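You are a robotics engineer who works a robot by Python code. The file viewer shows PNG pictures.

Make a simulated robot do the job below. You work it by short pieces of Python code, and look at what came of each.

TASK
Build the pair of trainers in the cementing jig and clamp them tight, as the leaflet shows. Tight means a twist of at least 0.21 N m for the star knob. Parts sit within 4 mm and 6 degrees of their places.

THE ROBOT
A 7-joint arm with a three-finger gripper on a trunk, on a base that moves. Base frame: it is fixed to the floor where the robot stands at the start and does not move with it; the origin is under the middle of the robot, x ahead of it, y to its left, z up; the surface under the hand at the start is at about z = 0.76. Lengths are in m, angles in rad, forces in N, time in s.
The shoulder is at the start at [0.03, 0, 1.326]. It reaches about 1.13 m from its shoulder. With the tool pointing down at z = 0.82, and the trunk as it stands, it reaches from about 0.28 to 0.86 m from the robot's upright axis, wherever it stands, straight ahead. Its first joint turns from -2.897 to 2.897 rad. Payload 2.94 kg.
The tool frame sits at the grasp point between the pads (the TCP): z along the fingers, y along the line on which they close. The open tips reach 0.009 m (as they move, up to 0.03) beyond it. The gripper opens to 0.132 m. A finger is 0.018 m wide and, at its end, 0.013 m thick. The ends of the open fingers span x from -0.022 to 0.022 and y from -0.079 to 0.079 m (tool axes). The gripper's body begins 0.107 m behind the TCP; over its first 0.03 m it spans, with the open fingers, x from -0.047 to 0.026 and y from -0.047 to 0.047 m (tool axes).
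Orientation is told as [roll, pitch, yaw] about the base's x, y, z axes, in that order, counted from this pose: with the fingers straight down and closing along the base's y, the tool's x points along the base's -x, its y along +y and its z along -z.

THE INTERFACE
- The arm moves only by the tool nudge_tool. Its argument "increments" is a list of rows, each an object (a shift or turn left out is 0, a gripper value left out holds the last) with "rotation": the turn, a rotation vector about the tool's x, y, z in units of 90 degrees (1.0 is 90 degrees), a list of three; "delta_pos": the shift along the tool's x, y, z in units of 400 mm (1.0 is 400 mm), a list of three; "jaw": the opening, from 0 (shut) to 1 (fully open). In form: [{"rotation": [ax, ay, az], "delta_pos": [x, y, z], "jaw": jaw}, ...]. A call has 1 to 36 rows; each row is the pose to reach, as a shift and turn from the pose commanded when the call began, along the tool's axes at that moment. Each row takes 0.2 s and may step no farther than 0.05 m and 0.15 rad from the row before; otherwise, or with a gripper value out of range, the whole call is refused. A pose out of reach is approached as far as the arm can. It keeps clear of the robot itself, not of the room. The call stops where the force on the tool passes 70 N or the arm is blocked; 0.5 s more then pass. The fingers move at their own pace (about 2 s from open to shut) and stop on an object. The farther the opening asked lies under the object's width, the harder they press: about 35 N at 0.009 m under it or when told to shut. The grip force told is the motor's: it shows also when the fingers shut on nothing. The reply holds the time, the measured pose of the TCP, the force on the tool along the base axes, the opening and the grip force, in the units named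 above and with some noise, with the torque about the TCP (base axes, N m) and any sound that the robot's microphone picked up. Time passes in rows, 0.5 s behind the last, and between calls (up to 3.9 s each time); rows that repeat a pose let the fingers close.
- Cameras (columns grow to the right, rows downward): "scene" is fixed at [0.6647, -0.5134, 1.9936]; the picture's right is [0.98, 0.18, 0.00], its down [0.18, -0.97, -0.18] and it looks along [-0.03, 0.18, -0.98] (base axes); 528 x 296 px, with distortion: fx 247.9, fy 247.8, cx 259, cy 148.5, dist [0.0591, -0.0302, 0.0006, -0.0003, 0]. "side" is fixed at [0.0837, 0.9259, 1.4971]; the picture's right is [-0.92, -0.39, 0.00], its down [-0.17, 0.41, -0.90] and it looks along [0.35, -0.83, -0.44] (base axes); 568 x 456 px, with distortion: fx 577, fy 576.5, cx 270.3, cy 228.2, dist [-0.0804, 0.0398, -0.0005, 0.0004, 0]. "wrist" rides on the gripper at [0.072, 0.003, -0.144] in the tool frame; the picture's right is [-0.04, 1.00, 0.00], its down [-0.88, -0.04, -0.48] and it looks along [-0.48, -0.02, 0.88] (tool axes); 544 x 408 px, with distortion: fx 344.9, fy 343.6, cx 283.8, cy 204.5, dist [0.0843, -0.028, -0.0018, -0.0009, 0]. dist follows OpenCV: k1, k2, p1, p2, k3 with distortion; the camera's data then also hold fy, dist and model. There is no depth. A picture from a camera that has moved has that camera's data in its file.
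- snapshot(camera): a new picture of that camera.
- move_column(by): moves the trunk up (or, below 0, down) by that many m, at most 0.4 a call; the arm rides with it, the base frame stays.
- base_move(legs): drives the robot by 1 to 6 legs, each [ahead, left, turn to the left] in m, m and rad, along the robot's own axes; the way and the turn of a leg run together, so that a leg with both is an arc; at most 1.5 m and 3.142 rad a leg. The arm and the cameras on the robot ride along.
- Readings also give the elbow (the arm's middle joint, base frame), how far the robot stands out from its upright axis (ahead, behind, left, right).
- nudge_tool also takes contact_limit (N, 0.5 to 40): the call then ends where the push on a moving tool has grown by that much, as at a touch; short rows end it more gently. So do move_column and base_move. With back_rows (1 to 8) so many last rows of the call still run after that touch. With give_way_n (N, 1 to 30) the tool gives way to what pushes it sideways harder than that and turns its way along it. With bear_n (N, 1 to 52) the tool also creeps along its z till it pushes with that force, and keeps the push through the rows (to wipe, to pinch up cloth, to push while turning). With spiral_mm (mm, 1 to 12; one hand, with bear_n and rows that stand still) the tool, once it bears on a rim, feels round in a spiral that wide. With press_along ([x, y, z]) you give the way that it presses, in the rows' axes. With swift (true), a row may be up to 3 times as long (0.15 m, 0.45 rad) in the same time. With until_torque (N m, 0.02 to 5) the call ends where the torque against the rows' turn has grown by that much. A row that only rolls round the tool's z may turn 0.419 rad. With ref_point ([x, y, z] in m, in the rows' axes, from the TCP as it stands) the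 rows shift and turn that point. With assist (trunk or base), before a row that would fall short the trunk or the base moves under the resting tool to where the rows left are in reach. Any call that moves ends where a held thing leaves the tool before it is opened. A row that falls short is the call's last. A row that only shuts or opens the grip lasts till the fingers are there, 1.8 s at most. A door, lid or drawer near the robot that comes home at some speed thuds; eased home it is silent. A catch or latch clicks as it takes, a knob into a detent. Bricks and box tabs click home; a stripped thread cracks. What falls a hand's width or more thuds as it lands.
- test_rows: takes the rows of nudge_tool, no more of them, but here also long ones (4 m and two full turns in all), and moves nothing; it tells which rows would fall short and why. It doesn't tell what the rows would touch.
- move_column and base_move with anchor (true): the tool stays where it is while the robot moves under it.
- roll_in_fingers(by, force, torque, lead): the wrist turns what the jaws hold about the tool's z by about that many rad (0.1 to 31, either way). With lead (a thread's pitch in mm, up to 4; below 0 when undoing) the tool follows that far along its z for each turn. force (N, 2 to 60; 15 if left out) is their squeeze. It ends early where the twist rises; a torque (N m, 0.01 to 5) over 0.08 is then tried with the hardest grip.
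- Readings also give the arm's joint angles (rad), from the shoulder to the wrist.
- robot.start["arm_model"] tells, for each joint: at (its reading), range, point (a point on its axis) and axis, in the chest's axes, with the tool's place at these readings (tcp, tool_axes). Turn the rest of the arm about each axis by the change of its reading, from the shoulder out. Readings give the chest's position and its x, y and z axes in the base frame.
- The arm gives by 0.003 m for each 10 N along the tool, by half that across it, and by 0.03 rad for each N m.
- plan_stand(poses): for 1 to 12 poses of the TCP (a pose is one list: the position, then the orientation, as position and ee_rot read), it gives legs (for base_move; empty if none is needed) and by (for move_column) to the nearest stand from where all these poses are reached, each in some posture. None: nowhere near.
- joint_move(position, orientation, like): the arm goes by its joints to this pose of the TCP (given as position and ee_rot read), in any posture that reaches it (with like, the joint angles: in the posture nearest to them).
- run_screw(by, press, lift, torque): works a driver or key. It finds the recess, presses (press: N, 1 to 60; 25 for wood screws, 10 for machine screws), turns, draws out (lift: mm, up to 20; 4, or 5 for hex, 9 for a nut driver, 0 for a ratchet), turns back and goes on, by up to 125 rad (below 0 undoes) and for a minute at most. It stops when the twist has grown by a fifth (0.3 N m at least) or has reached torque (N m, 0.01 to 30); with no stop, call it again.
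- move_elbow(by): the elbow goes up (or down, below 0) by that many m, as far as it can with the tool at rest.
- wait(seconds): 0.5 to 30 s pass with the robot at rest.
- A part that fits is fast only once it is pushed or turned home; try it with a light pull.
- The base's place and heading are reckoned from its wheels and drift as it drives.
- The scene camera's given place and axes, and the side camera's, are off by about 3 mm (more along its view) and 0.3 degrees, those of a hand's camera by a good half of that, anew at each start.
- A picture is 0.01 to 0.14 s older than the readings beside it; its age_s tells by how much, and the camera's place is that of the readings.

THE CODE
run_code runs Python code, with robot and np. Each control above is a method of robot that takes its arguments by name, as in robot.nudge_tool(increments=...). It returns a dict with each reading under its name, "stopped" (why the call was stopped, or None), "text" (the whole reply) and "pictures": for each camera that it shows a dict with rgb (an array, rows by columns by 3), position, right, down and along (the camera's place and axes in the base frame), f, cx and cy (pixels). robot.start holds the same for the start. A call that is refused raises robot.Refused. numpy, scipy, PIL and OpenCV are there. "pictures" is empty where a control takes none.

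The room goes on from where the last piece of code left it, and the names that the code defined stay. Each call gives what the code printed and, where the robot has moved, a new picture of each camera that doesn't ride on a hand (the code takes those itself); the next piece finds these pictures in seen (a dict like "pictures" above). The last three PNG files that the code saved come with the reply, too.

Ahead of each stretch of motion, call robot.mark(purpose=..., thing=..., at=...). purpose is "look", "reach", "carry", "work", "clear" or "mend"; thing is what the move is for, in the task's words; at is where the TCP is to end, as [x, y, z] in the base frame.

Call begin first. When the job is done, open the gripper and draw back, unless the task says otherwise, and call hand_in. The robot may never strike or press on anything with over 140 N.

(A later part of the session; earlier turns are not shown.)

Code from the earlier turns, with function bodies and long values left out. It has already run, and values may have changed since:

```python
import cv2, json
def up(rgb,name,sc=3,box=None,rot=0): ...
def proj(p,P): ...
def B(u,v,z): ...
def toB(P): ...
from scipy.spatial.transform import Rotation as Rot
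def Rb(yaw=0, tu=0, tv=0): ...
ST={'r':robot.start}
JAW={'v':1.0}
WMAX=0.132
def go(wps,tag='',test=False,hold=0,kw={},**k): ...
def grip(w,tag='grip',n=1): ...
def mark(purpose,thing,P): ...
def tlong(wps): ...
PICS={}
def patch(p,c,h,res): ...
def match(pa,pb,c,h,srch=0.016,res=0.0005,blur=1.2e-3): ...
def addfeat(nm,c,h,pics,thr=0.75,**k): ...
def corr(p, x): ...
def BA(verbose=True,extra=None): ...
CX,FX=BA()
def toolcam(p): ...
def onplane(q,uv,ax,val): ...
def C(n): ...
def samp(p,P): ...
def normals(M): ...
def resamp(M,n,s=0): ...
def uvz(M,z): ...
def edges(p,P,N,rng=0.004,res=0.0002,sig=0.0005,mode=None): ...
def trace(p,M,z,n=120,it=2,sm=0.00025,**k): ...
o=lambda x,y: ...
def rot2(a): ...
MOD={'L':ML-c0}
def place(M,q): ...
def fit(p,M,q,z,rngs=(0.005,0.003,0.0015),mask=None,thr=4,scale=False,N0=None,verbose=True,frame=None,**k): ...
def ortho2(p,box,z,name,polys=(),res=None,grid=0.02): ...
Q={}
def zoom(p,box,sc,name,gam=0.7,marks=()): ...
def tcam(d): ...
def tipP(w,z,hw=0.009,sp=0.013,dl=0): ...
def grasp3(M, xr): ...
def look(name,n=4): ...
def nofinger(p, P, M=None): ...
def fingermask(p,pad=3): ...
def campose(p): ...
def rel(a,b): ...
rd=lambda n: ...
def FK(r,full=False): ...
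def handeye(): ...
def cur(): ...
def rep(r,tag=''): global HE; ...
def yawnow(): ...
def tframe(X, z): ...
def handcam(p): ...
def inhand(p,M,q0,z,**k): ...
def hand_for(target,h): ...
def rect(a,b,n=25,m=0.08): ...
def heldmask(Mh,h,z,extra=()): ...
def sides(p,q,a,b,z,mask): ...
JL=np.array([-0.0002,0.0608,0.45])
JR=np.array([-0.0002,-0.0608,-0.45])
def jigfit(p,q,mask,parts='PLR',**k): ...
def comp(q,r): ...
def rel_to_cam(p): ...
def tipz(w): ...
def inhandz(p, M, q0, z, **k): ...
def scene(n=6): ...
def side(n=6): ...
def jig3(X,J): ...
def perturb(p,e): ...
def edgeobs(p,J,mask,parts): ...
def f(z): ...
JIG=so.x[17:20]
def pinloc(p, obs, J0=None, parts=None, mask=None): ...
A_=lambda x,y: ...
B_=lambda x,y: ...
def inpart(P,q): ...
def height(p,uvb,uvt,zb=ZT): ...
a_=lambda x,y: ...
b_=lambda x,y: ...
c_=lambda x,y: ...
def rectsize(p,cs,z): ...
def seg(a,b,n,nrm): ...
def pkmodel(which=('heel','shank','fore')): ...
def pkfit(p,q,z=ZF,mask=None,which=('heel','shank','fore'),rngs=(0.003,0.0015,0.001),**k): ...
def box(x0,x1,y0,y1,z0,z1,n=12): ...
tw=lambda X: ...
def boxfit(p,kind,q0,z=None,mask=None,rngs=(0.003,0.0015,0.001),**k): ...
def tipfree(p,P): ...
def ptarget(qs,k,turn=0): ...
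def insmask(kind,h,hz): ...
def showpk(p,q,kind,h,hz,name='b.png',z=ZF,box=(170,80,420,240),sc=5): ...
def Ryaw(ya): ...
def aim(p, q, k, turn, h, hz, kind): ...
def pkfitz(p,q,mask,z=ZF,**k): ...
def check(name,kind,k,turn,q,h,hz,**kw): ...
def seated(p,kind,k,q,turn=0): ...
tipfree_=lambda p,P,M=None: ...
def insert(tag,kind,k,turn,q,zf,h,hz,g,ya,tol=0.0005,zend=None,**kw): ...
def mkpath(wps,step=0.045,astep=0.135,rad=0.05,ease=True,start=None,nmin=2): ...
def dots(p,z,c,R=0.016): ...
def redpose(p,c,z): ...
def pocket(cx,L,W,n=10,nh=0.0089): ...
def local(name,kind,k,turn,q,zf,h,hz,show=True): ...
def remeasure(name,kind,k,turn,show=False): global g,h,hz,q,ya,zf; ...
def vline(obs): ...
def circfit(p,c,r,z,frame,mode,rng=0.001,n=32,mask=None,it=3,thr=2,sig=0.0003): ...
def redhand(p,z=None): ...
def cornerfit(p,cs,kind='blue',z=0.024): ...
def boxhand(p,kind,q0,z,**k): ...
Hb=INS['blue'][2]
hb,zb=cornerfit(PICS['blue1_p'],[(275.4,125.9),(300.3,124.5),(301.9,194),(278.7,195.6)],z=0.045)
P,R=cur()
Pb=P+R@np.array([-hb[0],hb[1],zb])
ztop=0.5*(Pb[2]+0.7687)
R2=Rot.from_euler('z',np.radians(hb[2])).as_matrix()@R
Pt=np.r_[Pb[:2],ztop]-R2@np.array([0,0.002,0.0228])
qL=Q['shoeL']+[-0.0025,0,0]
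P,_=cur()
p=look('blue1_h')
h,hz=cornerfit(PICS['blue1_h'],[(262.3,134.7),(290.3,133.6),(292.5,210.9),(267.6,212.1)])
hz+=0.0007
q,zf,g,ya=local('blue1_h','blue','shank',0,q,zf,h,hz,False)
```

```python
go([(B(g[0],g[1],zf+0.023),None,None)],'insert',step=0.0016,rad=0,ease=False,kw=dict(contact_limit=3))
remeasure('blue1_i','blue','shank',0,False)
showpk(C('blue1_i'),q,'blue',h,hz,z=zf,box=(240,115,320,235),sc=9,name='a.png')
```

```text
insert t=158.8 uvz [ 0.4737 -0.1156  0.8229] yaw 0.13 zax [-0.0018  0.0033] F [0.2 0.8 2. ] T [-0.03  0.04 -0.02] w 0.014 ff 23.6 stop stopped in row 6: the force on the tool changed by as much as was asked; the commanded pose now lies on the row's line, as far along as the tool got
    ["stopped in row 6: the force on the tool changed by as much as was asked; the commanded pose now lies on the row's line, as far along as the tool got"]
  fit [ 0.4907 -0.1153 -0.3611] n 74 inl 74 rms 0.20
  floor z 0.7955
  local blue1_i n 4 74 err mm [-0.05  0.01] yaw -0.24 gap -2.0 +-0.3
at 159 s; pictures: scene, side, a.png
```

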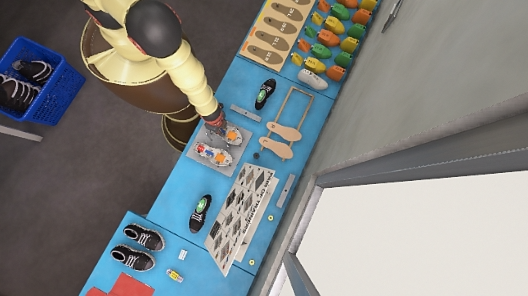

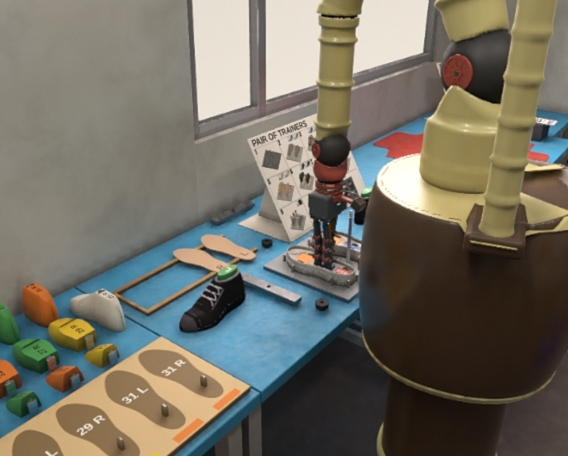

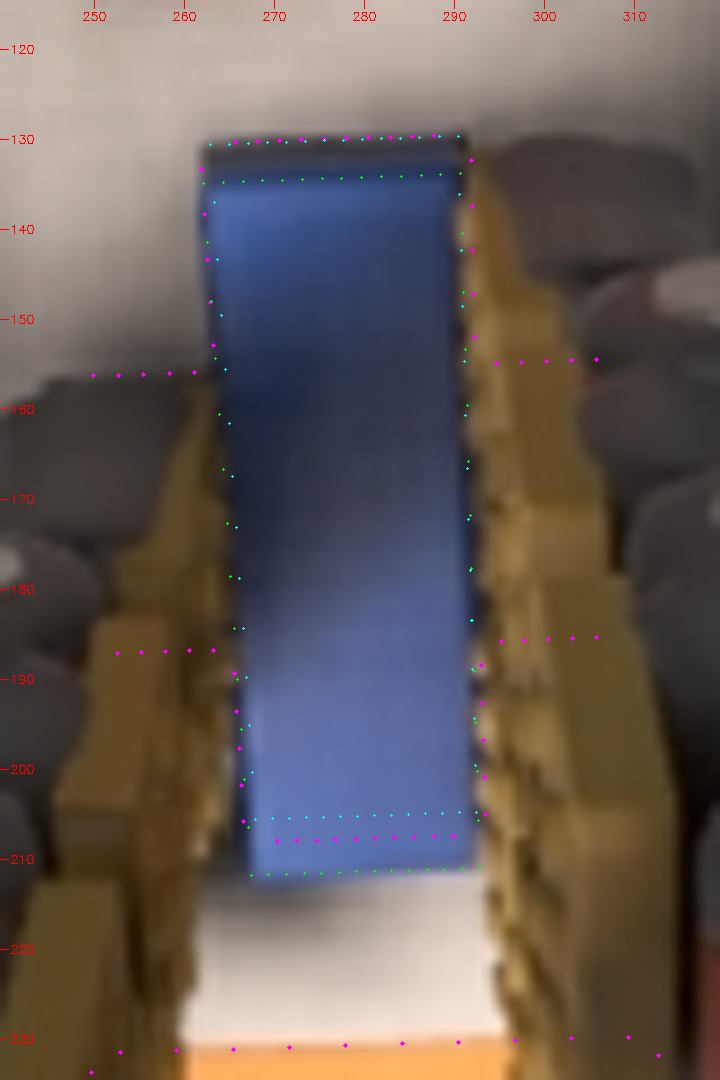

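```python
P,_=cur(); mark('clear','blue shank',P+[0,0,0.06])
grip(0.0185,'open')
p=look('blue1_o'); zoom(p,(240,115,320,235),6,'b.png',0.8)
Q['shoeL']=q.copy()
NL=normals(MOD['L']); MOD['iL']=resamp(MOD['L']-NL*0.0045,120); MOD['iR']=(MOD['iL']*[1,-1])[::-1]
qR=fit(C('outR_p'),MOD['iR'],[0.754,0.019,-0.8],0.7742,mask=nofinger,scale=True,mode=(-1,0,0))
qI=fit(C('or2_p'),MOD['iL'],[0.754,-0.071,0],0.7742,mask=nofinger,mode=(-1,0,0))
Gi={k:grasp3(MOD['i'+k],-0.023) for k in 'LR'}; print(Gi)
g=place(Gi['L'][0][None],qI)[0]; ya=qI[2]+Gi['L'][1]; print(g,ya)
mark('reach','left insole',B(*g,0.799))
go([(P+[0,0,0.06],None,None),(B(0.62,-0.09,0.895),Rb(ya),0.045),(B(g[0],g[1],0.87),Rb(ya),0.06),(B(g[0],g[1],0.822),None,None)],'pre insL',rad=[0.025,0.04,0.025])
p=look('insL_p'); up(p['rgb'],'a.png',2)
qI=fit(C(p),MOD['iL'],qI,0.7742,mask=nofinger,scale=True,mode=(-1,0,0))
```

```text
open t=159.4 uvz [ 0.4745 -0.1145  0.8233] yaw 0.15 zax [-0.0021  0.0041] F [-0.2  0.7  2.1] T [ 0.03 -0.03  0.02] w 0.0185 ff 0.1 stop None
    ['mean force: [-0.13, 0.41, 1.98]']
  fit [ 0.7541  0.0184 -0.7378  0.0003] n 68 inl 66 rms 0.29
  fit [ 0.7519 -0.0718  0.0773] n 49 inl 39 rms 0.31
{'L': (array([-0.0231,  0.0013]), np.float64(3.199999999999946), np.float64(0.050358873958916806)), 'R': (array([-0.0229, -0.0018]), np.float64(4.1999999999999424), np.float64(0.05056379659007712))}
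[ 0.7288 -0.0706] 3.277260596756796
pre insL t=162.2 uvz [ 0.7269 -0.0729  0.8199] yaw 3.02 zax [ 0.0011 -0.0017] F [-0.2  0.5  0.1] T [-0.01 -0.    0.  ] w 0.06 ff 0.0 stop None
  fit [ 0.7513 -0.0718 -0.3334 -0.    ] n 120 inl 112 rms 0.34
at 162 s; pictures: scene, side, b.png, a.png
```

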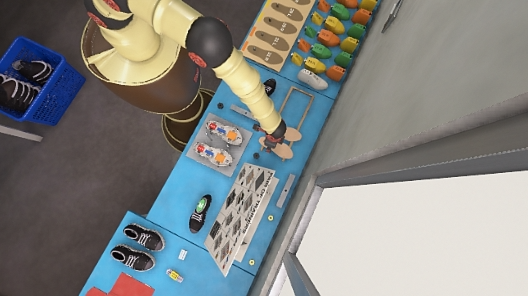

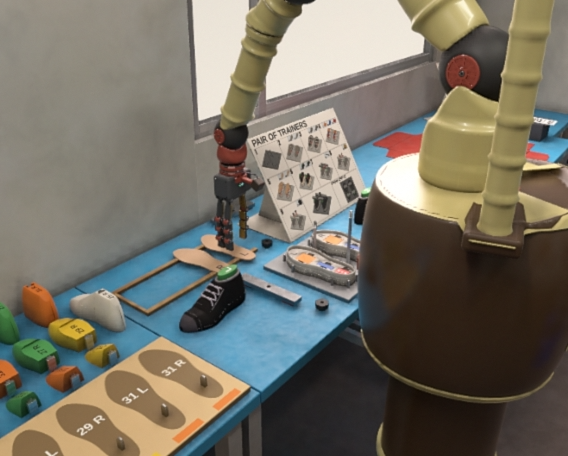

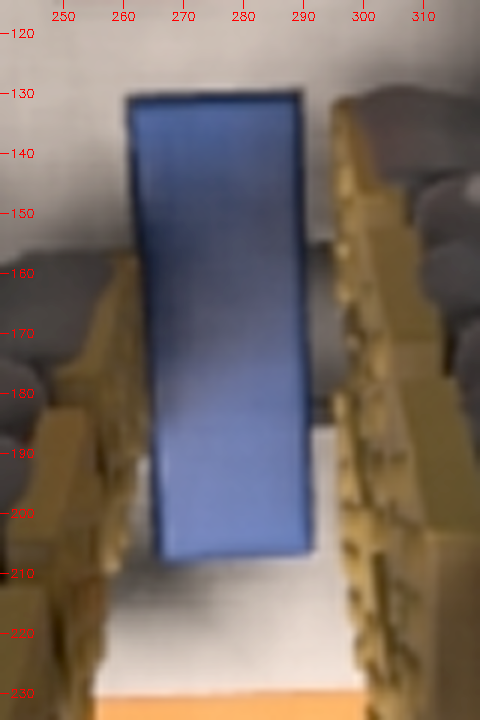

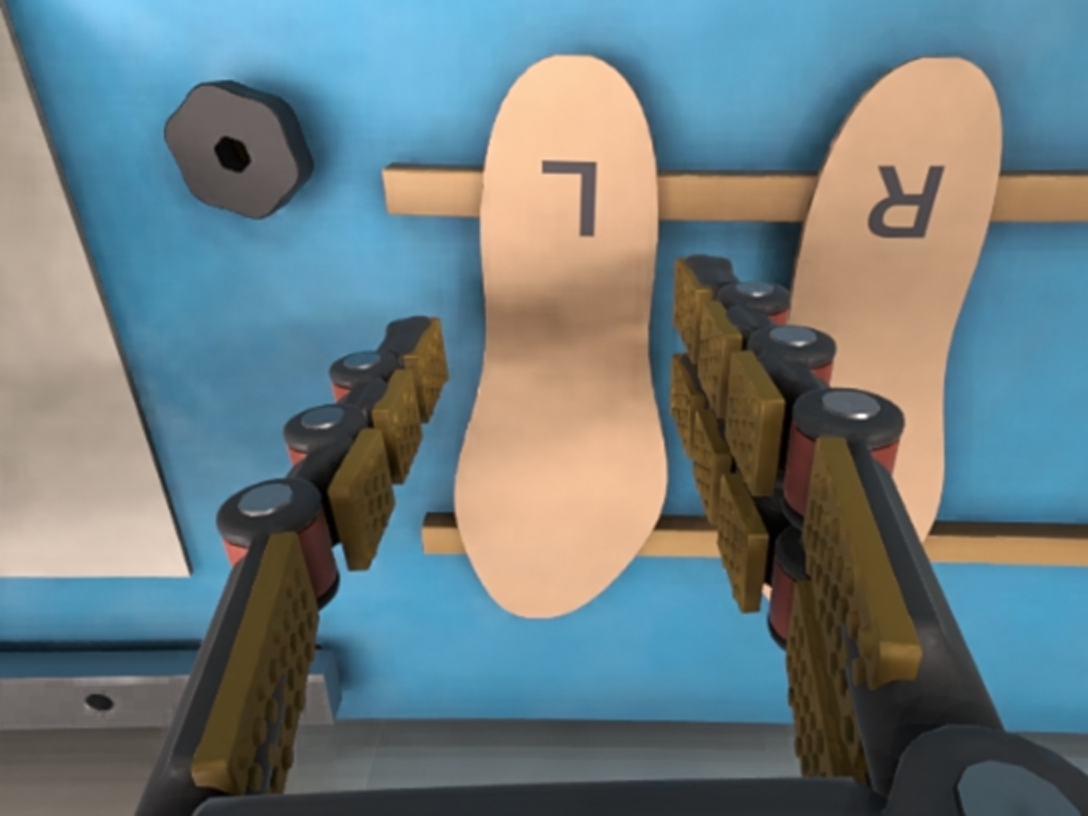

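```python
pc=C('insL_p'); Mi=trace(pc,place(MOD['iL'],qI),0.7742,rng=0.0015,sm=0.00015)
MOD['iL']=(Mi-qI[:2])@rot2(qI[2]); MOD['iR']=(MOD['iL']*[1,-1])[::-1]; print(MOD['iL'].max(0),MOD['iL'].min(0))
Gi={k:grasp3(MOD['i'+k],-0.023) for k in 'LR'}
fit(C('outL_h'),MOD['iR'],qR[:3],0.7742,mask=nofinger,scale='s'); fit(C('outR_p'),MOD['iR'],qR[:3],0.7742,mask=nofinger,scale='s'); fit(C('base1'),MOD['iL'],qI[:3],0.7742,mask=nofinger,scale='s')
g=place(Gi['L'][0][None],qI)[0]; ya=qI[2]+Gi['L'][1]
go([(B(g[0],g[1],0.808),Rb(ya),None),(B(g[0],g[1],0.7975),None,None)],'down',step=0.008,rad=0.003,kw=dict(contact_limit=4))
p=look('insL_d'); h,hz=inhandz(p,MOD['iL'],[0.023,-0.002,-3.2],0.0235)
```

```text
[0.0932 0.0353] [-0.0924 -0.0351]
  fit [ 0.7533  0.0187 -0.5413  0.0115] n 87 inl 87 rms 0.15
  fit [ 0.7538  0.0184 -0.593   0.0097] n 68 inl 68 rms 0.15
  fit [ 0.7519 -0.0746 -0.2237  0.0171] n 84 inl 84 rms 0.32
down t=163.6 uvz [ 0.7293 -0.0702  0.7995] yaw 2.92 zax [-0.0005 -0.0008] F [ 0.7 -1.1  0.3] T [-0.02  0.01  0.01] w 0.06 ff 0.0 stop None
  fit [ 0.0223 -0.0027 -3.3288] n 120 inl 120 rms 0.15
  depth 0.0238
at 164 s; pictures: scene, side
```

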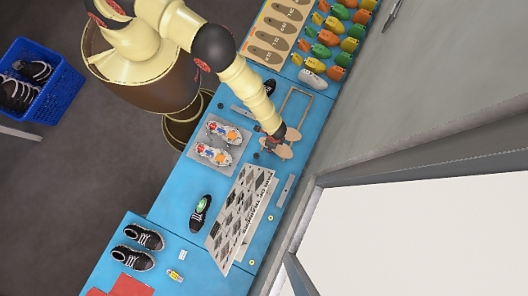

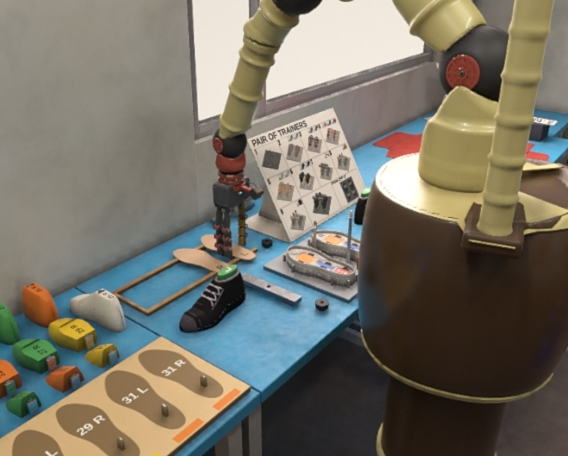

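```python
MOD['iL']=MOD['iL']*1.011; MOD['iR']=MOD['iR']*1.011
Gi={k:grasp3(MOD['i'+k],-0.023) for k in 'LR'}
j=0.046/WMAX; r=robot.nudge_tool(increments=[{'delta_pos':[0,0,0.0012/0.4],'jaw':JAW['v']},{'delta_pos':[0,0,0.0012/0.4],'jaw':j}]); JAW['v']=j; rep(r,'grip')
p=look('insL_g'); h,hz=inhandz(p,MOD['iL'],h,0.0245)
assert 0.047<ST['r']['grip_width']<0.056
# outline of each midsole in its pocket frame
def rel2(a,b): return np.r_[(np.array(b[:2])-a[:2])@rot2(a[2]),b[2]-a[2]]
for n,k in (('midL_o','L'),('midR_o','R')):
    qq,zz=pkfitz(C(n),Q[n],nofinger); qo_=fit(C(n),MOD[k],comp(JIG,JL if k=='L' else JR),zz+0.0105,mask=nofinger,mode=(-1,-1,-1),scale='s'); print(k,rel2(qq,qo_))
for n,k,q0 in (('midR_p2','R',[0.396,-0.4127,-100.3]),('midL_p','L',[0.469,0.164,95.6])):
    qq,zz=pkfitz(C(n),np.array(q0),nofinger,z=0.779); qo_=fit(C(n),MOD[k],q0,zz+0.0105,mask=nofinger,mode=(-1,0,0),scale='s'); print(k,rel2(qq,qo_))
```

```text
grip t=164.7 uvz [ 0.7299 -0.0708  0.7976] yaw 2.94 zax [-0.0005 -0.0005] F [1.1 0.9 0. ] T [-0.04  0.02  0.02] w 0.0517 ff 16.6 stop None
  fit [ 0.0228 -0.0026 -3.4378] n 79 inl 79 rms 0.16
  depth 0.0238
  fit [ 0.4917 -0.1156 -0.5547] n 172 inl 172 rms 0.22
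  floor z 0.7966
  fit [ 0.492  -0.1171 -0.2392 -0.0065] n 120 inl 110 rms 0.27
L [ 0.0004 -0.0015  0.3155]
  fit [ 0.49   -0.2415 -0.6701] n 178 inl 178 rms 0.22
  floor z 0.7965
  fit [ 0.4903 -0.2402 -1.0821 -0.0061] n 117 inl 111 rms 0.26
R [ 0.0003  0.0012 -0.412 ]
  fit [   0.395    -0.4116 -100.4315] n 179 inl 179 rms 0.24
  floor z 0.7791
  fit [   0.3964   -0.4122 -100.7203   -0.0038] n 120 inl 120 rms 0.27
R [ 0.0004  0.0015 -0.2889]
  fit [ 0.4679  0.1636 95.6346] n 178 inl 178 rms 0.25
  floor z 0.7790
  fit [ 0.4694  0.1639 95.9869 -0.002 ] n 120 inl 120 rms 0.27
L [ 0.0001 -0.0015  0.3523]
at 165 s; pictures: scene, side
```

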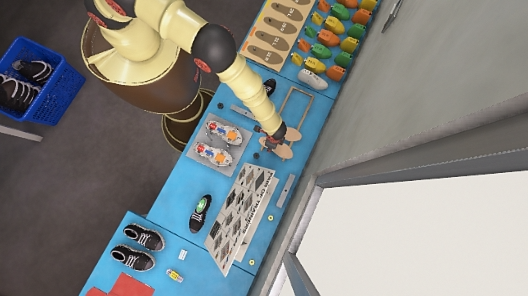

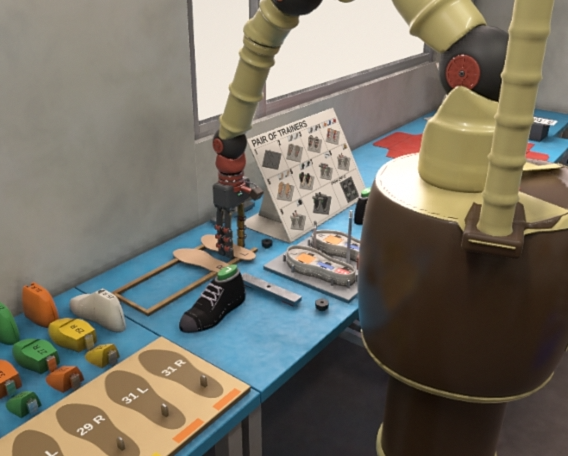

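```python
OREL={'L':np.array([0.0003,-0.0015,0.33]),'R':np.array([0.0003,0.0015,-0.33])}
tL=comp(Q['shoeL']+[0.0005,0,-0.1],OREL['L']); g,ya=hand_for(tL,h); print(g,ya)
P,_=cur(); mark('carry','left insole',B(*g,0.836))
go([(P+[0,0,0.085],None,None),(B(g[0],g[1]+0.008,0.885),Rb(ya),None),(B(g[0],g[1],0.842),Rb(ya),None)],'hover',rad=[0.035,0.02])
p=look('insL_h'); up(p['rgb'],'a.png',2)
h,hz=inhandz(p,MOD['iL'],h,hz,mode=(0,0,1),rngs=(0.002,0.001))
```

```text
[ 0.4685 -0.1156] 3.2537643704772448
hover t=167.7 uvz [ 0.4668 -0.1134  0.8425] yaw 3.01 zax [-0.0009  0.0002] F [-0.7  0.8 -0.2] T [ 0.01 -0.02 -0.02] w 0.0517 ff 17.0 stop None
  fit [ 0.0225 -0.0025 -2.0227] n 55 inl 55 rms 0.28
  depth 0.0234
at 168 s; pictures: scene, side, a.png
```

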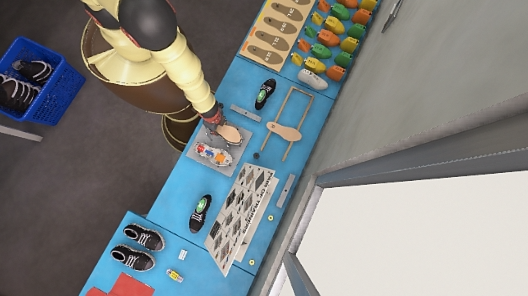

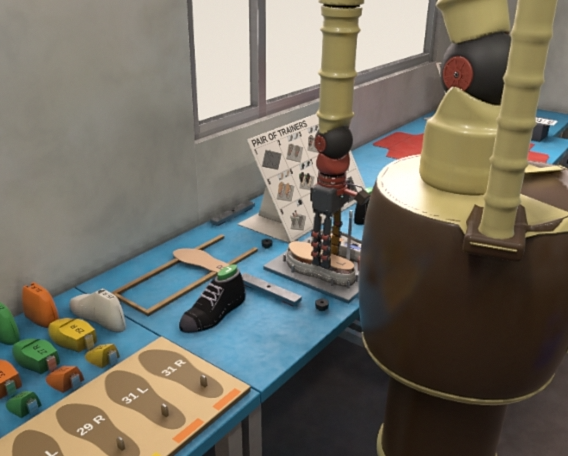

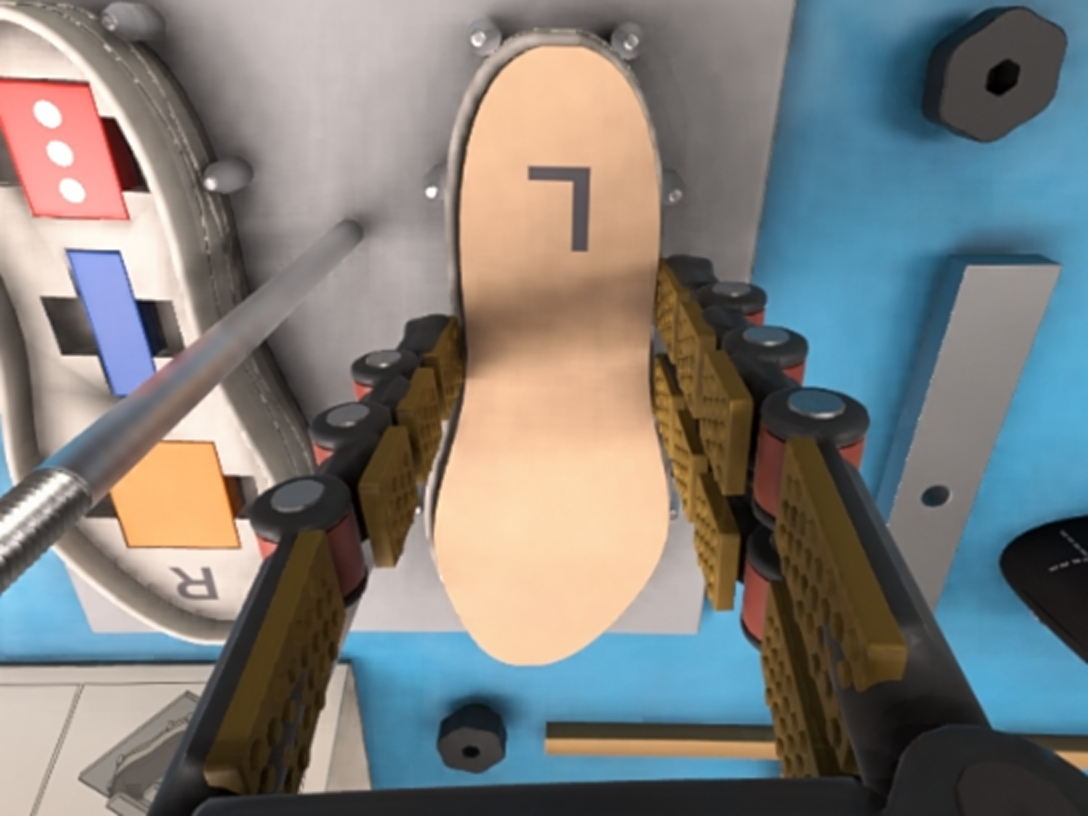

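```python
h,hz=inhandz(PICS['insL_h'],MOD['iL'],[0.0228,-0.0026,-3.4],0.0238,mode=(-1,0,1),rngs=(0.002,0.001))
REL={}
for n,k,obs,q0 in (('blue1_h','L',dict(Lhi=(458,14),Lho=(620,8),Lsi=(419,181),Lso=(675,169),Rsi=(193,186),Rti=(307,628),Rfi=(331,516)),Q['shoeL']),
                   ('blue2_h','R',dict(Rho=(446,25),Rhi=(604,18),Rso=(411,185),Rsi=(659,175),Lsi=(886,162)),Q['shoeR'])):
    J=pinloc(C(n),obs,parts='P',mask=heldmask(None,0,0)); qq,zz=pkfitz(C(n),q0,insmask('blue',np.array([0,0,0.]),0.022))
    qo_=fit(C(n),MOD[k],comp(qq,OREL[k]),zz+0.0100,mask=nofinger,mode=(-1,-1,-1),rngs=(0.001,0.001))
    REL[k]=rel2(J,comp(qq,OREL[k])); print(k,REL[k],rel2(J,qo_),'nominal',JL if k=='L' else JR)
J3=pinloc(C('insL_h'),dict(Lhi=(480,38),Lho=(632,42),Lsi=(431,191),Lso=(677,194),Rsi=(212,183),Lfo=(674,513)),parts='P',mask=heldmask(MOD['iL'],h,hz))
tL=comp(J3,REL['L']); g,ya=hand_for(tL,h); print(g,ya,toB(cur()[0]),yawnow())
mk=heldmask(MOD['iL'],h,hz)
zoom(PICS['insL_h'],(200,0,360,345),3,'a.png',1.0,proj(C('insL_h'),uvz(place(MOD['L'],tL),0.8055)));
```

```text
fit [ 0.0227 -0.0026 -3.4259] n 79 inl 79 rms 0.10
  depth 0.0237
  jig [ 0.4916 -0.1771 -0.3774] dz,tilt [-0.0005 -0.0014  0.0073] maxres 3.6
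  fit [ 0.4907 -0.1144 -0.4159] n 86 inl 86 rms 0.20
  floor z 0.7950
  fit [ 0.4913 -0.116  -0.1128] n 48 inl 48 rms 0.21
L [-0.001   0.0612  0.2915] [-0.0007  0.0611  0.2646] nominal [-0.0002  0.0608  0.45  ]
  jig [ 0.4923 -0.1778 -0.5408] dz,tilt [0.0001 0.0015 0.0033] maxres 1.6
  fit [ 0.4896 -0.2404 -0.6296] n 91 inl 91 rms 0.17
  floor z 0.7948
  fit [ 0.4908 -0.2386 -0.5402] n 50 inl 50 rms 0.26
R [-0.0017 -0.0611 -0.4189] [-0.0009 -0.0608  0.0005] nominal [-0.0002 -0.0608 -0.45  ]
  jig [ 0.492  -0.177  -0.3564] dz,tilt [0.0002 0.0013 0.0001] maxres 1.9
[ 0.4685 -0.1146] 3.3609650775001025 [ 0.4668 -0.1134  0.8425] 3.0093224937714345
at 168 s; pictures: a.png
```

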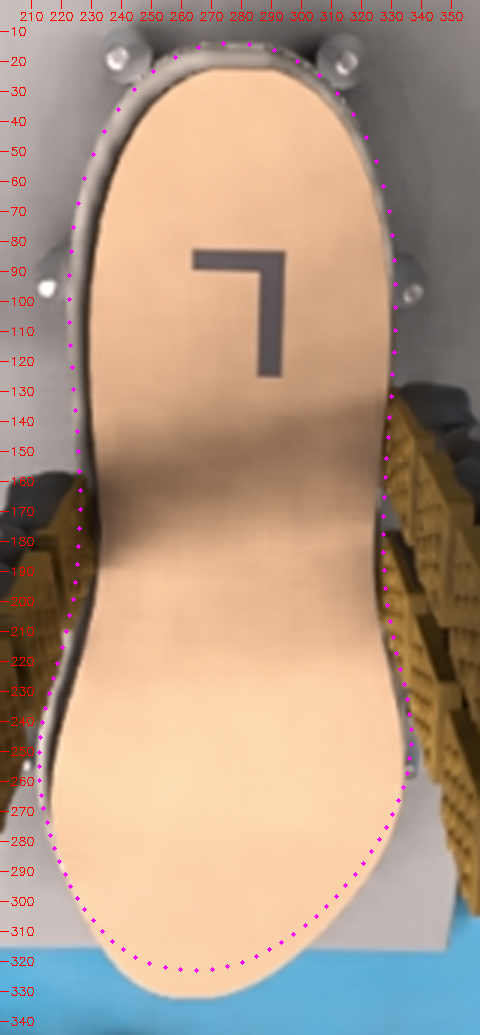

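```python
go([(B(g[0],g[1],0.840),Ryaw(ya),None),(B(g[0],g[1],0.8355),None,None)],'low',step=0.003,rad=0.001,ease=False,hold=1,kw=dict(contact_limit=2.5))
p=look('insL_m',8); h,hz=inhandz(p,MOD['iL'],h,hz,mode=(-1,0,1),rngs=(0.001,0.001))
def imask(M,h,hz):
    def f(p,P,M_=None):
        m=fingermask(p,2); uv=proj(tcam(CX['W']),tframe(place(M,h),hz)).round().astype(np.int32); cv2.fillPoly(m,[uv],255); cv2.polylines(m,[uv],True,255,3)
        uv=np.atleast_2d(proj(p,P)); return m[np.clip(uv[:,1].round().astype(int),0,407),np.clip(uv[:,0].round().astype(int),0,543)]==0
    return f
up(p['rgb'],'a.png',2)
```

```text
low t=168.9 uvz [ 0.4702 -0.1155  0.8356] yaw 3.52 zax [-0.0022 -0.0015] F [0.4 0.6 0.3] T [0.   0.   0.03] w 0.0517 ff 17.3 stop None
  fit [ 0.0227 -0.0026 -3.4303] n 79 inl 79 rms 0.10
  depth 0.0237
at 169 s; pictures: scene, side, a.png
```

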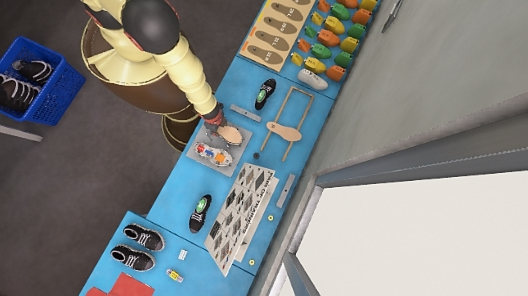

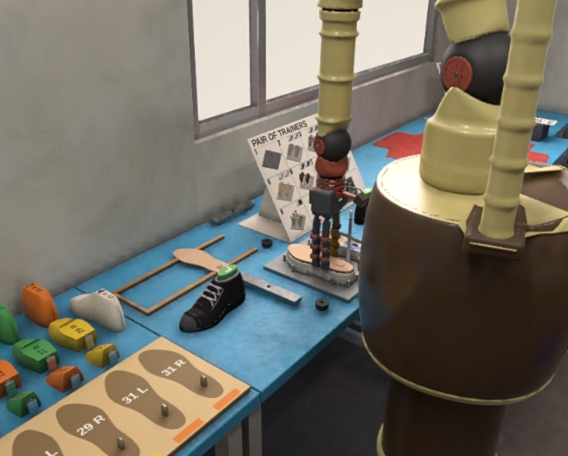

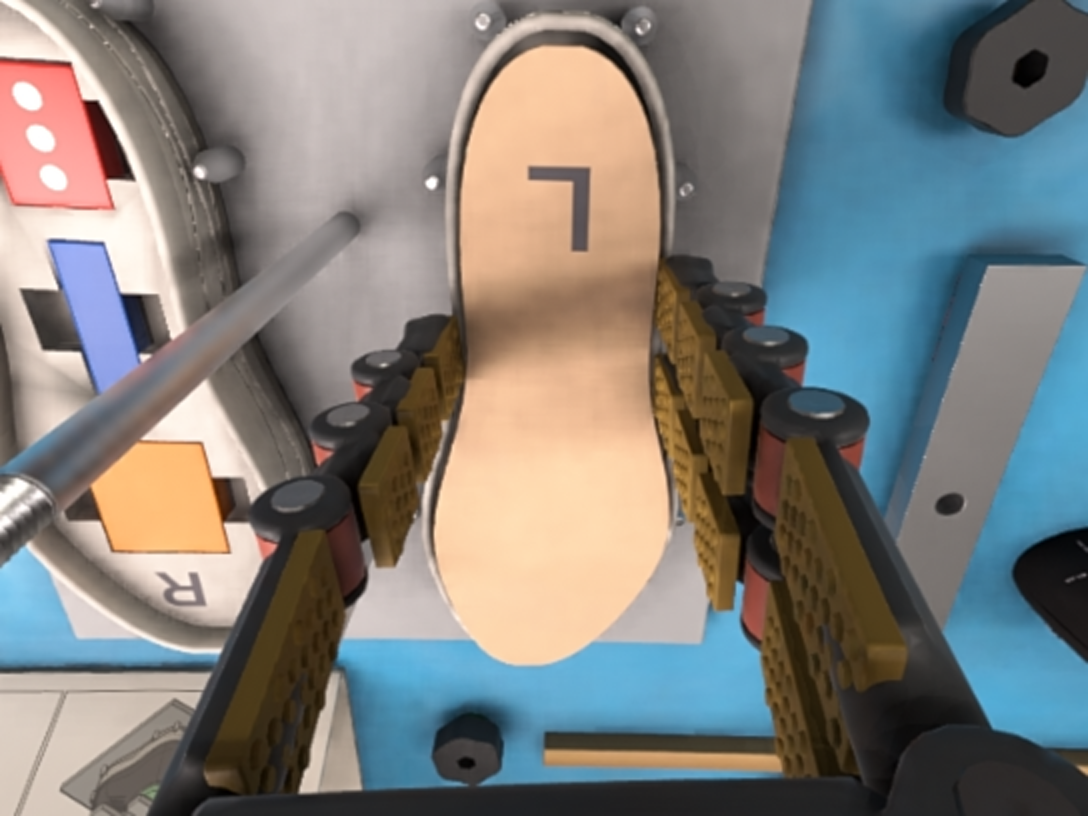

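```python
def insaim(name,k,obs):
    J3=pinloc(C(name),obs,parts='P',mask=heldmask(MOD['i'+k],h,hz)); t=comp(J3,REL[k]); g,ya=hand_for(t,h)
    print('  by pins err mm',((g-toB(cur()[0])[:2])*1000).round(2),'yaw %.2f'%(ya-yawnow()))
    return t,g,ya
tL,g,ya=insaim('insL_m','L',dict(Lhi=(483,21),Lho=(643,26),Lsi=(432,183),Lso=(686,189),Rsi=(201,172),Lfo=(680,519)))
zoom(PICS['insL_m'],(215,0,350,110),8,'a.png',1.0,proj(C('insL_m'),uvz(place(MOD['L'],tL),0.8055)))
zoom(PICS['midL_o'],(215,10,350,120),8,'b.png',1.0);
```

```text
jig [ 0.4921 -0.1779 -0.3233] dz,tilt [-0.0005  0.0015 -0.    ] maxres 1.4
  by pins err mm [-1.56 -0.06] yaw -0.12
at 169 s; pictures: a.png, b.png
```

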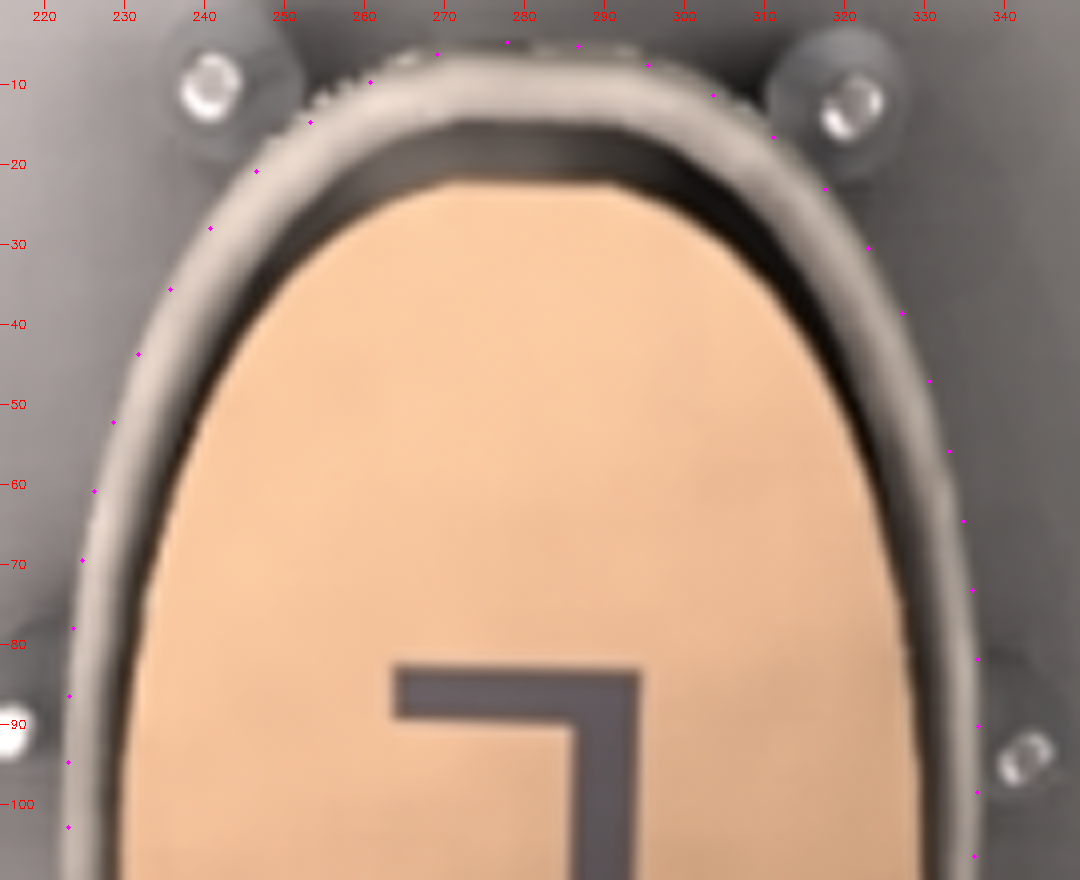

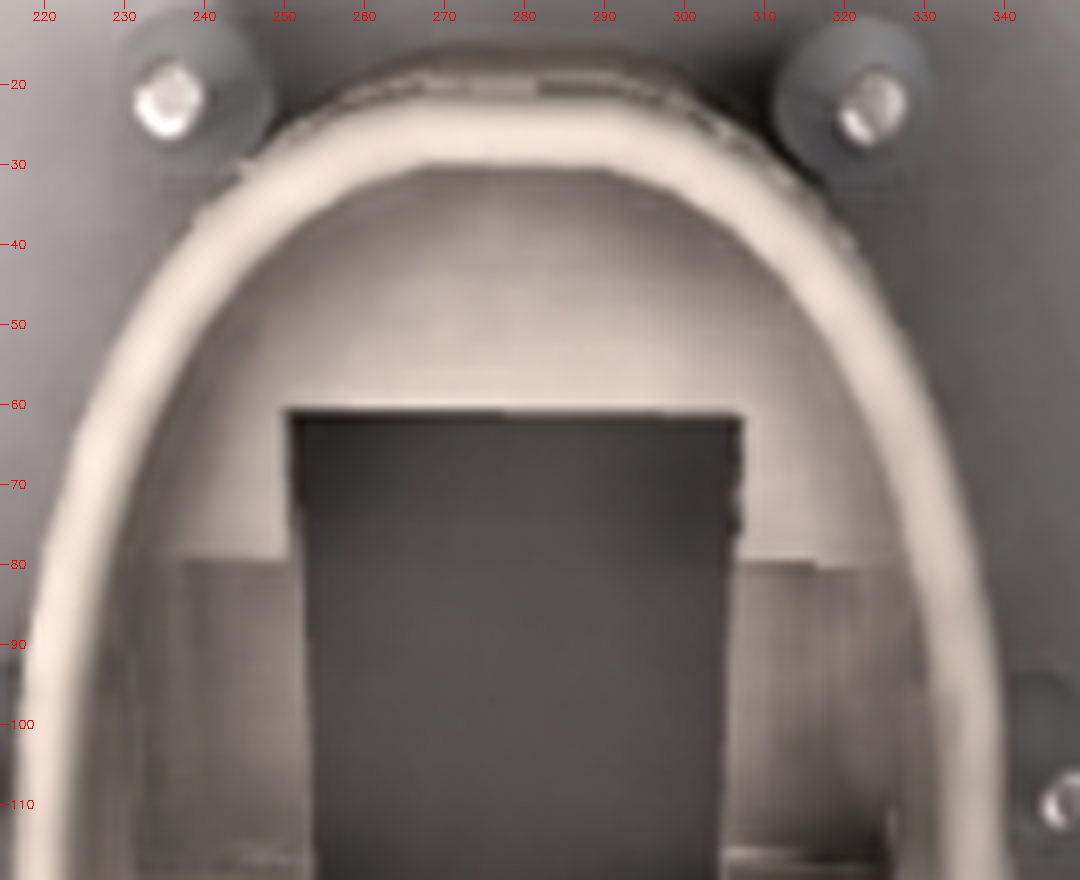

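```python
P=toB(cur()[0])
go([(B(P[0]-0.0013,P[1],P[2]-0.0004),None,None)],'trim',step=0.002,nmin=1,ease=False,hold=1)
p=look('insL_m2',8); zoom(p,(215,0,350,110),7,'a.png',1.0); up(p['rgb'],'b.png',2)
```

```text
trim t=169.4 uvz [ 0.4698 -0.1155  0.8361] yaw 3.51 zax [-0.0021 -0.0016] F [-0.5 -0.6 -0.7] T [0.01 0.04 0.  ] w 0.0517 ff 16.2 stop None
at 169 s; pictures: scene, side, a.png, b.png
```

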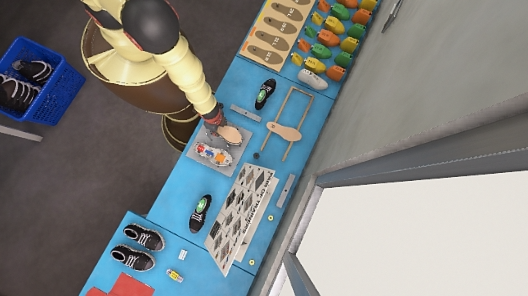

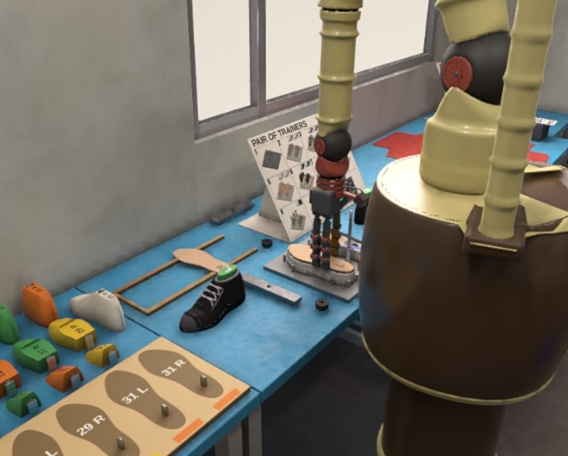

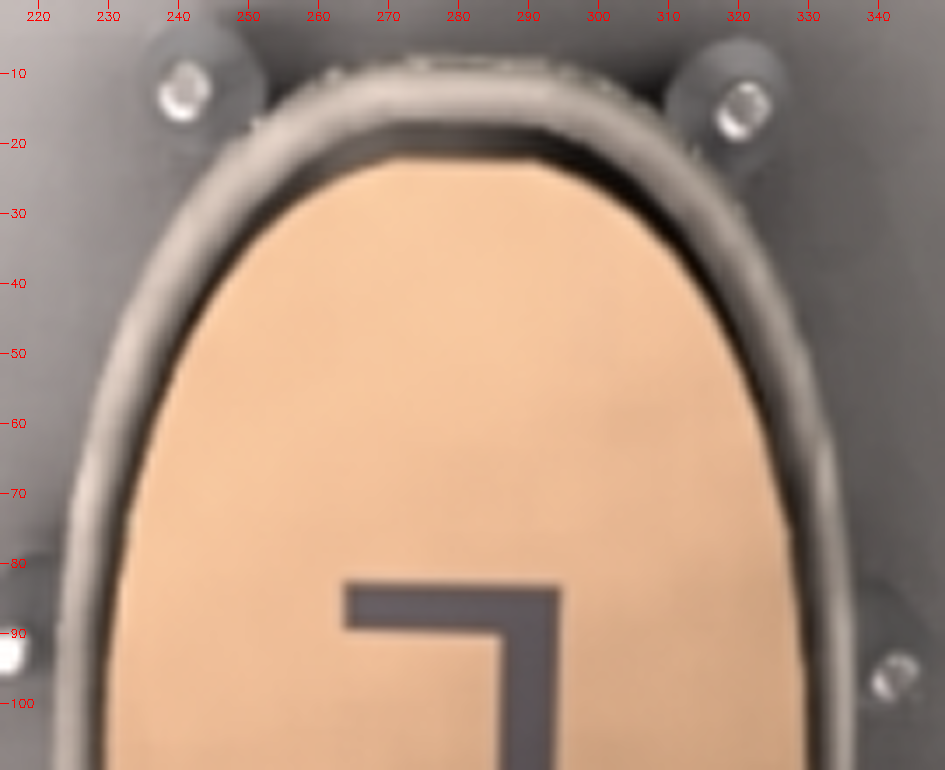

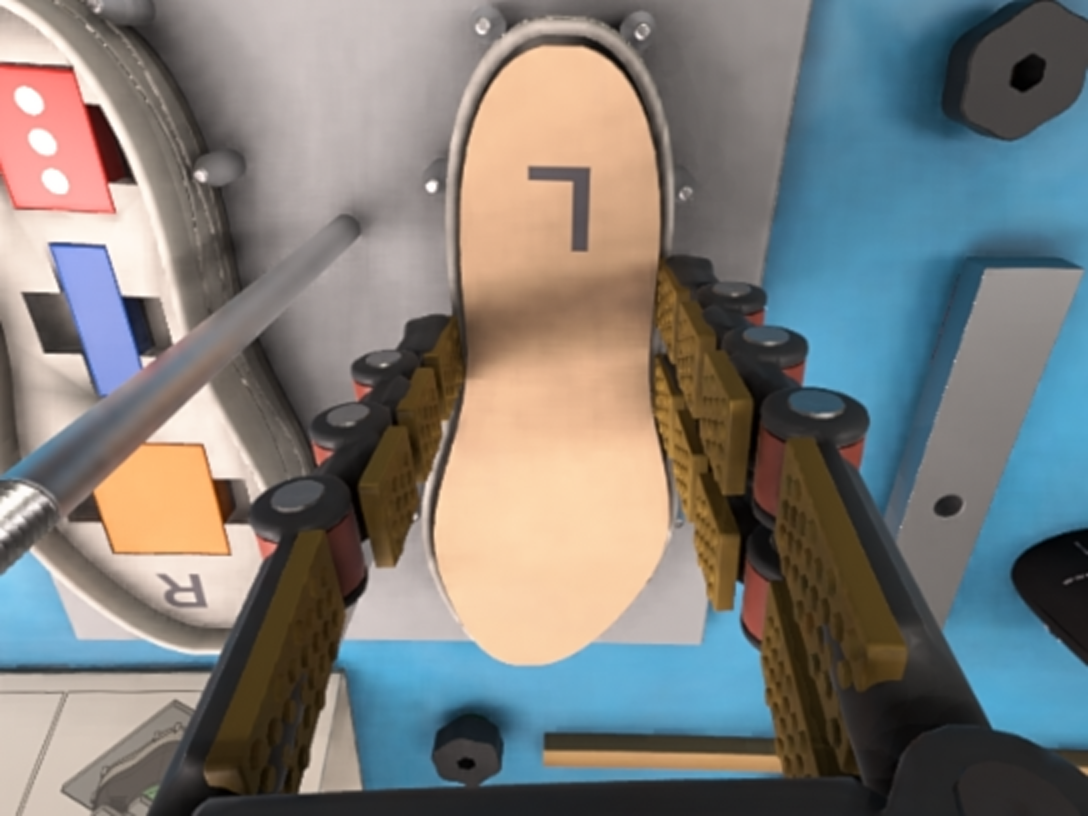

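```python
P=toB(cur()[0])
go([(B(P[0]-0.0011,P[1],P[2]-0.0003),None,None)],'trim',step=0.002,nmin=1,ease=False,hold=1)
p=look('insL_m3',8); zoom(p,(215,0,350,110),7,'a.png',1.0); zoom(p,(200,190,350,340),6,'b.png',1.0);
```

```text
trim t=169.9 uvz [ 0.468  -0.1164  0.8341] yaw 3.54 zax [-0.0027 -0.    ] F [0.7 0.1 0.2] T [-0.06 -0.02 -0.03] w 0.0517 ff 16.0 stop None
at 170 s; pictures: scene, side, a.png, b.png
```

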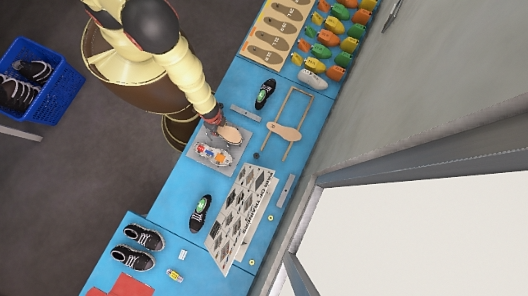

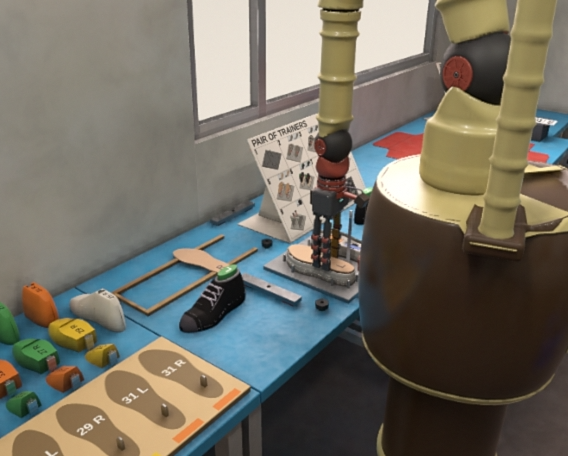

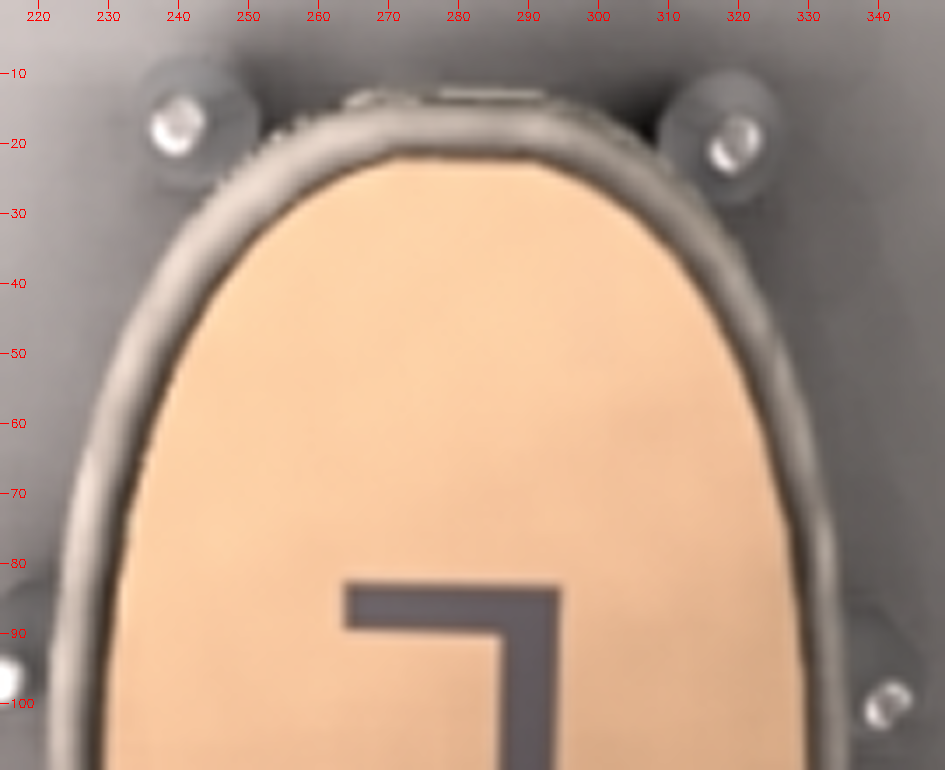

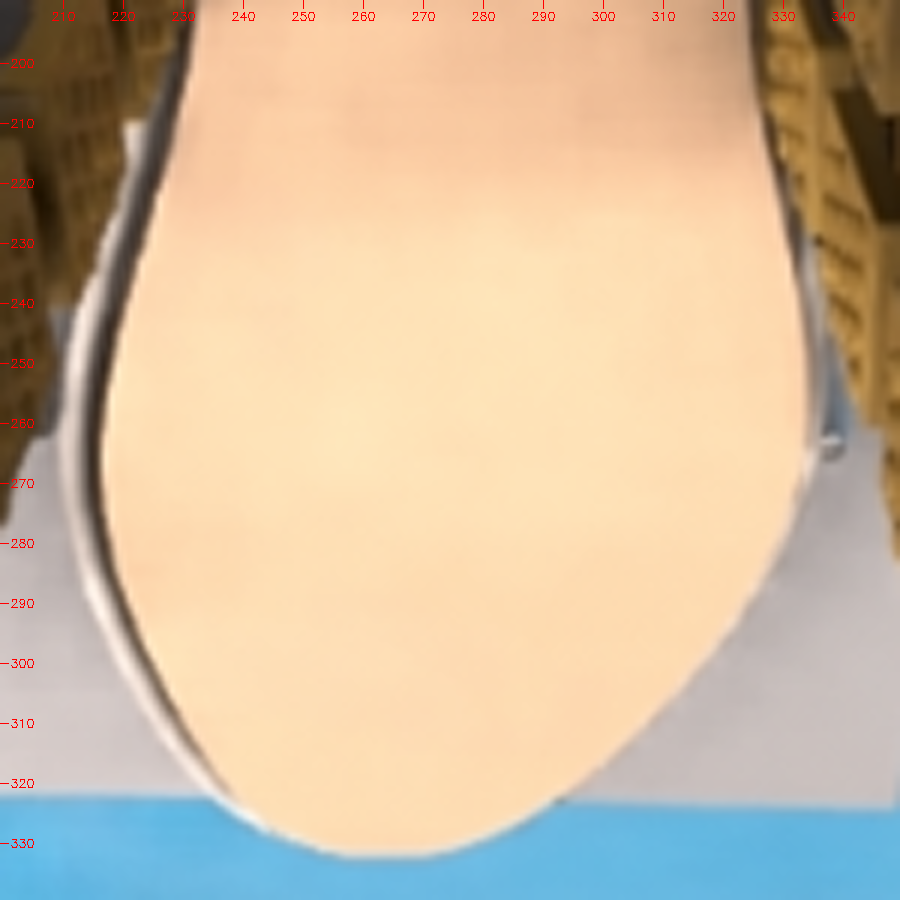

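```python
z2=lambda x,y:(2*x+0.5,2*y+0.5)
tL,g,ya=insaim('insL_m3','L',dict(Lhi=z2(239.8,17.6),Lho=z2(319.6,20.2),Lsi=z2(214.5,96.7),Lso=z2(341.3,100.2),Lfo=z2(338,264)))
for n in ('insL_m','insL_m2','insL_m3'):
    for zr in (0.804,0.8055):
        t=fit(C(n),MOD['L']-normals(MOD['L'])*0.0002,tL,zr,mask=imask(MOD['iL'],h,hz),mode=(-1,-1,-1),rngs=(0.002,0.001),verbose=False); g2,y2=hand_for(t,h); Pn,Rn=campose(PICS[n])
        print(n,zr,((g2-toB(Pn)[:2])*1000).round(2),round(y2-Rot.from_matrix(Rn@Rb().T).as_euler('zxy',degrees=True)[0],2))
zoom(PICS['insL_m3'],(200,0,360,345),3,'a.png',1.0,proj(C('insL_m3'),uvz(place(MOD['L'],t),0.8055)));
```

```text
jig [ 0.4928 -0.1797 -0.3592] dz,tilt [ 0.0004 -0.0008 -0.0008] maxres 0.9
  by pins err mm [ 1.37 -0.88] yaw -0.18
insL_m 0.804 [-1.96 -0.99] -0.84
insL_m 0.8055 [-1.77 -0.65] -0.49
insL_m2 0.804 [-1.11 -1.15] -0.9
insL_m2 0.8055 [-0.96 -0.84] -0.58
insL_m3 0.804 [ 0.81 -1.26] -0.62
insL_m3 0.8055 [ 0.88 -1.01] -0.3
at 170 s; pictures: a.png
```

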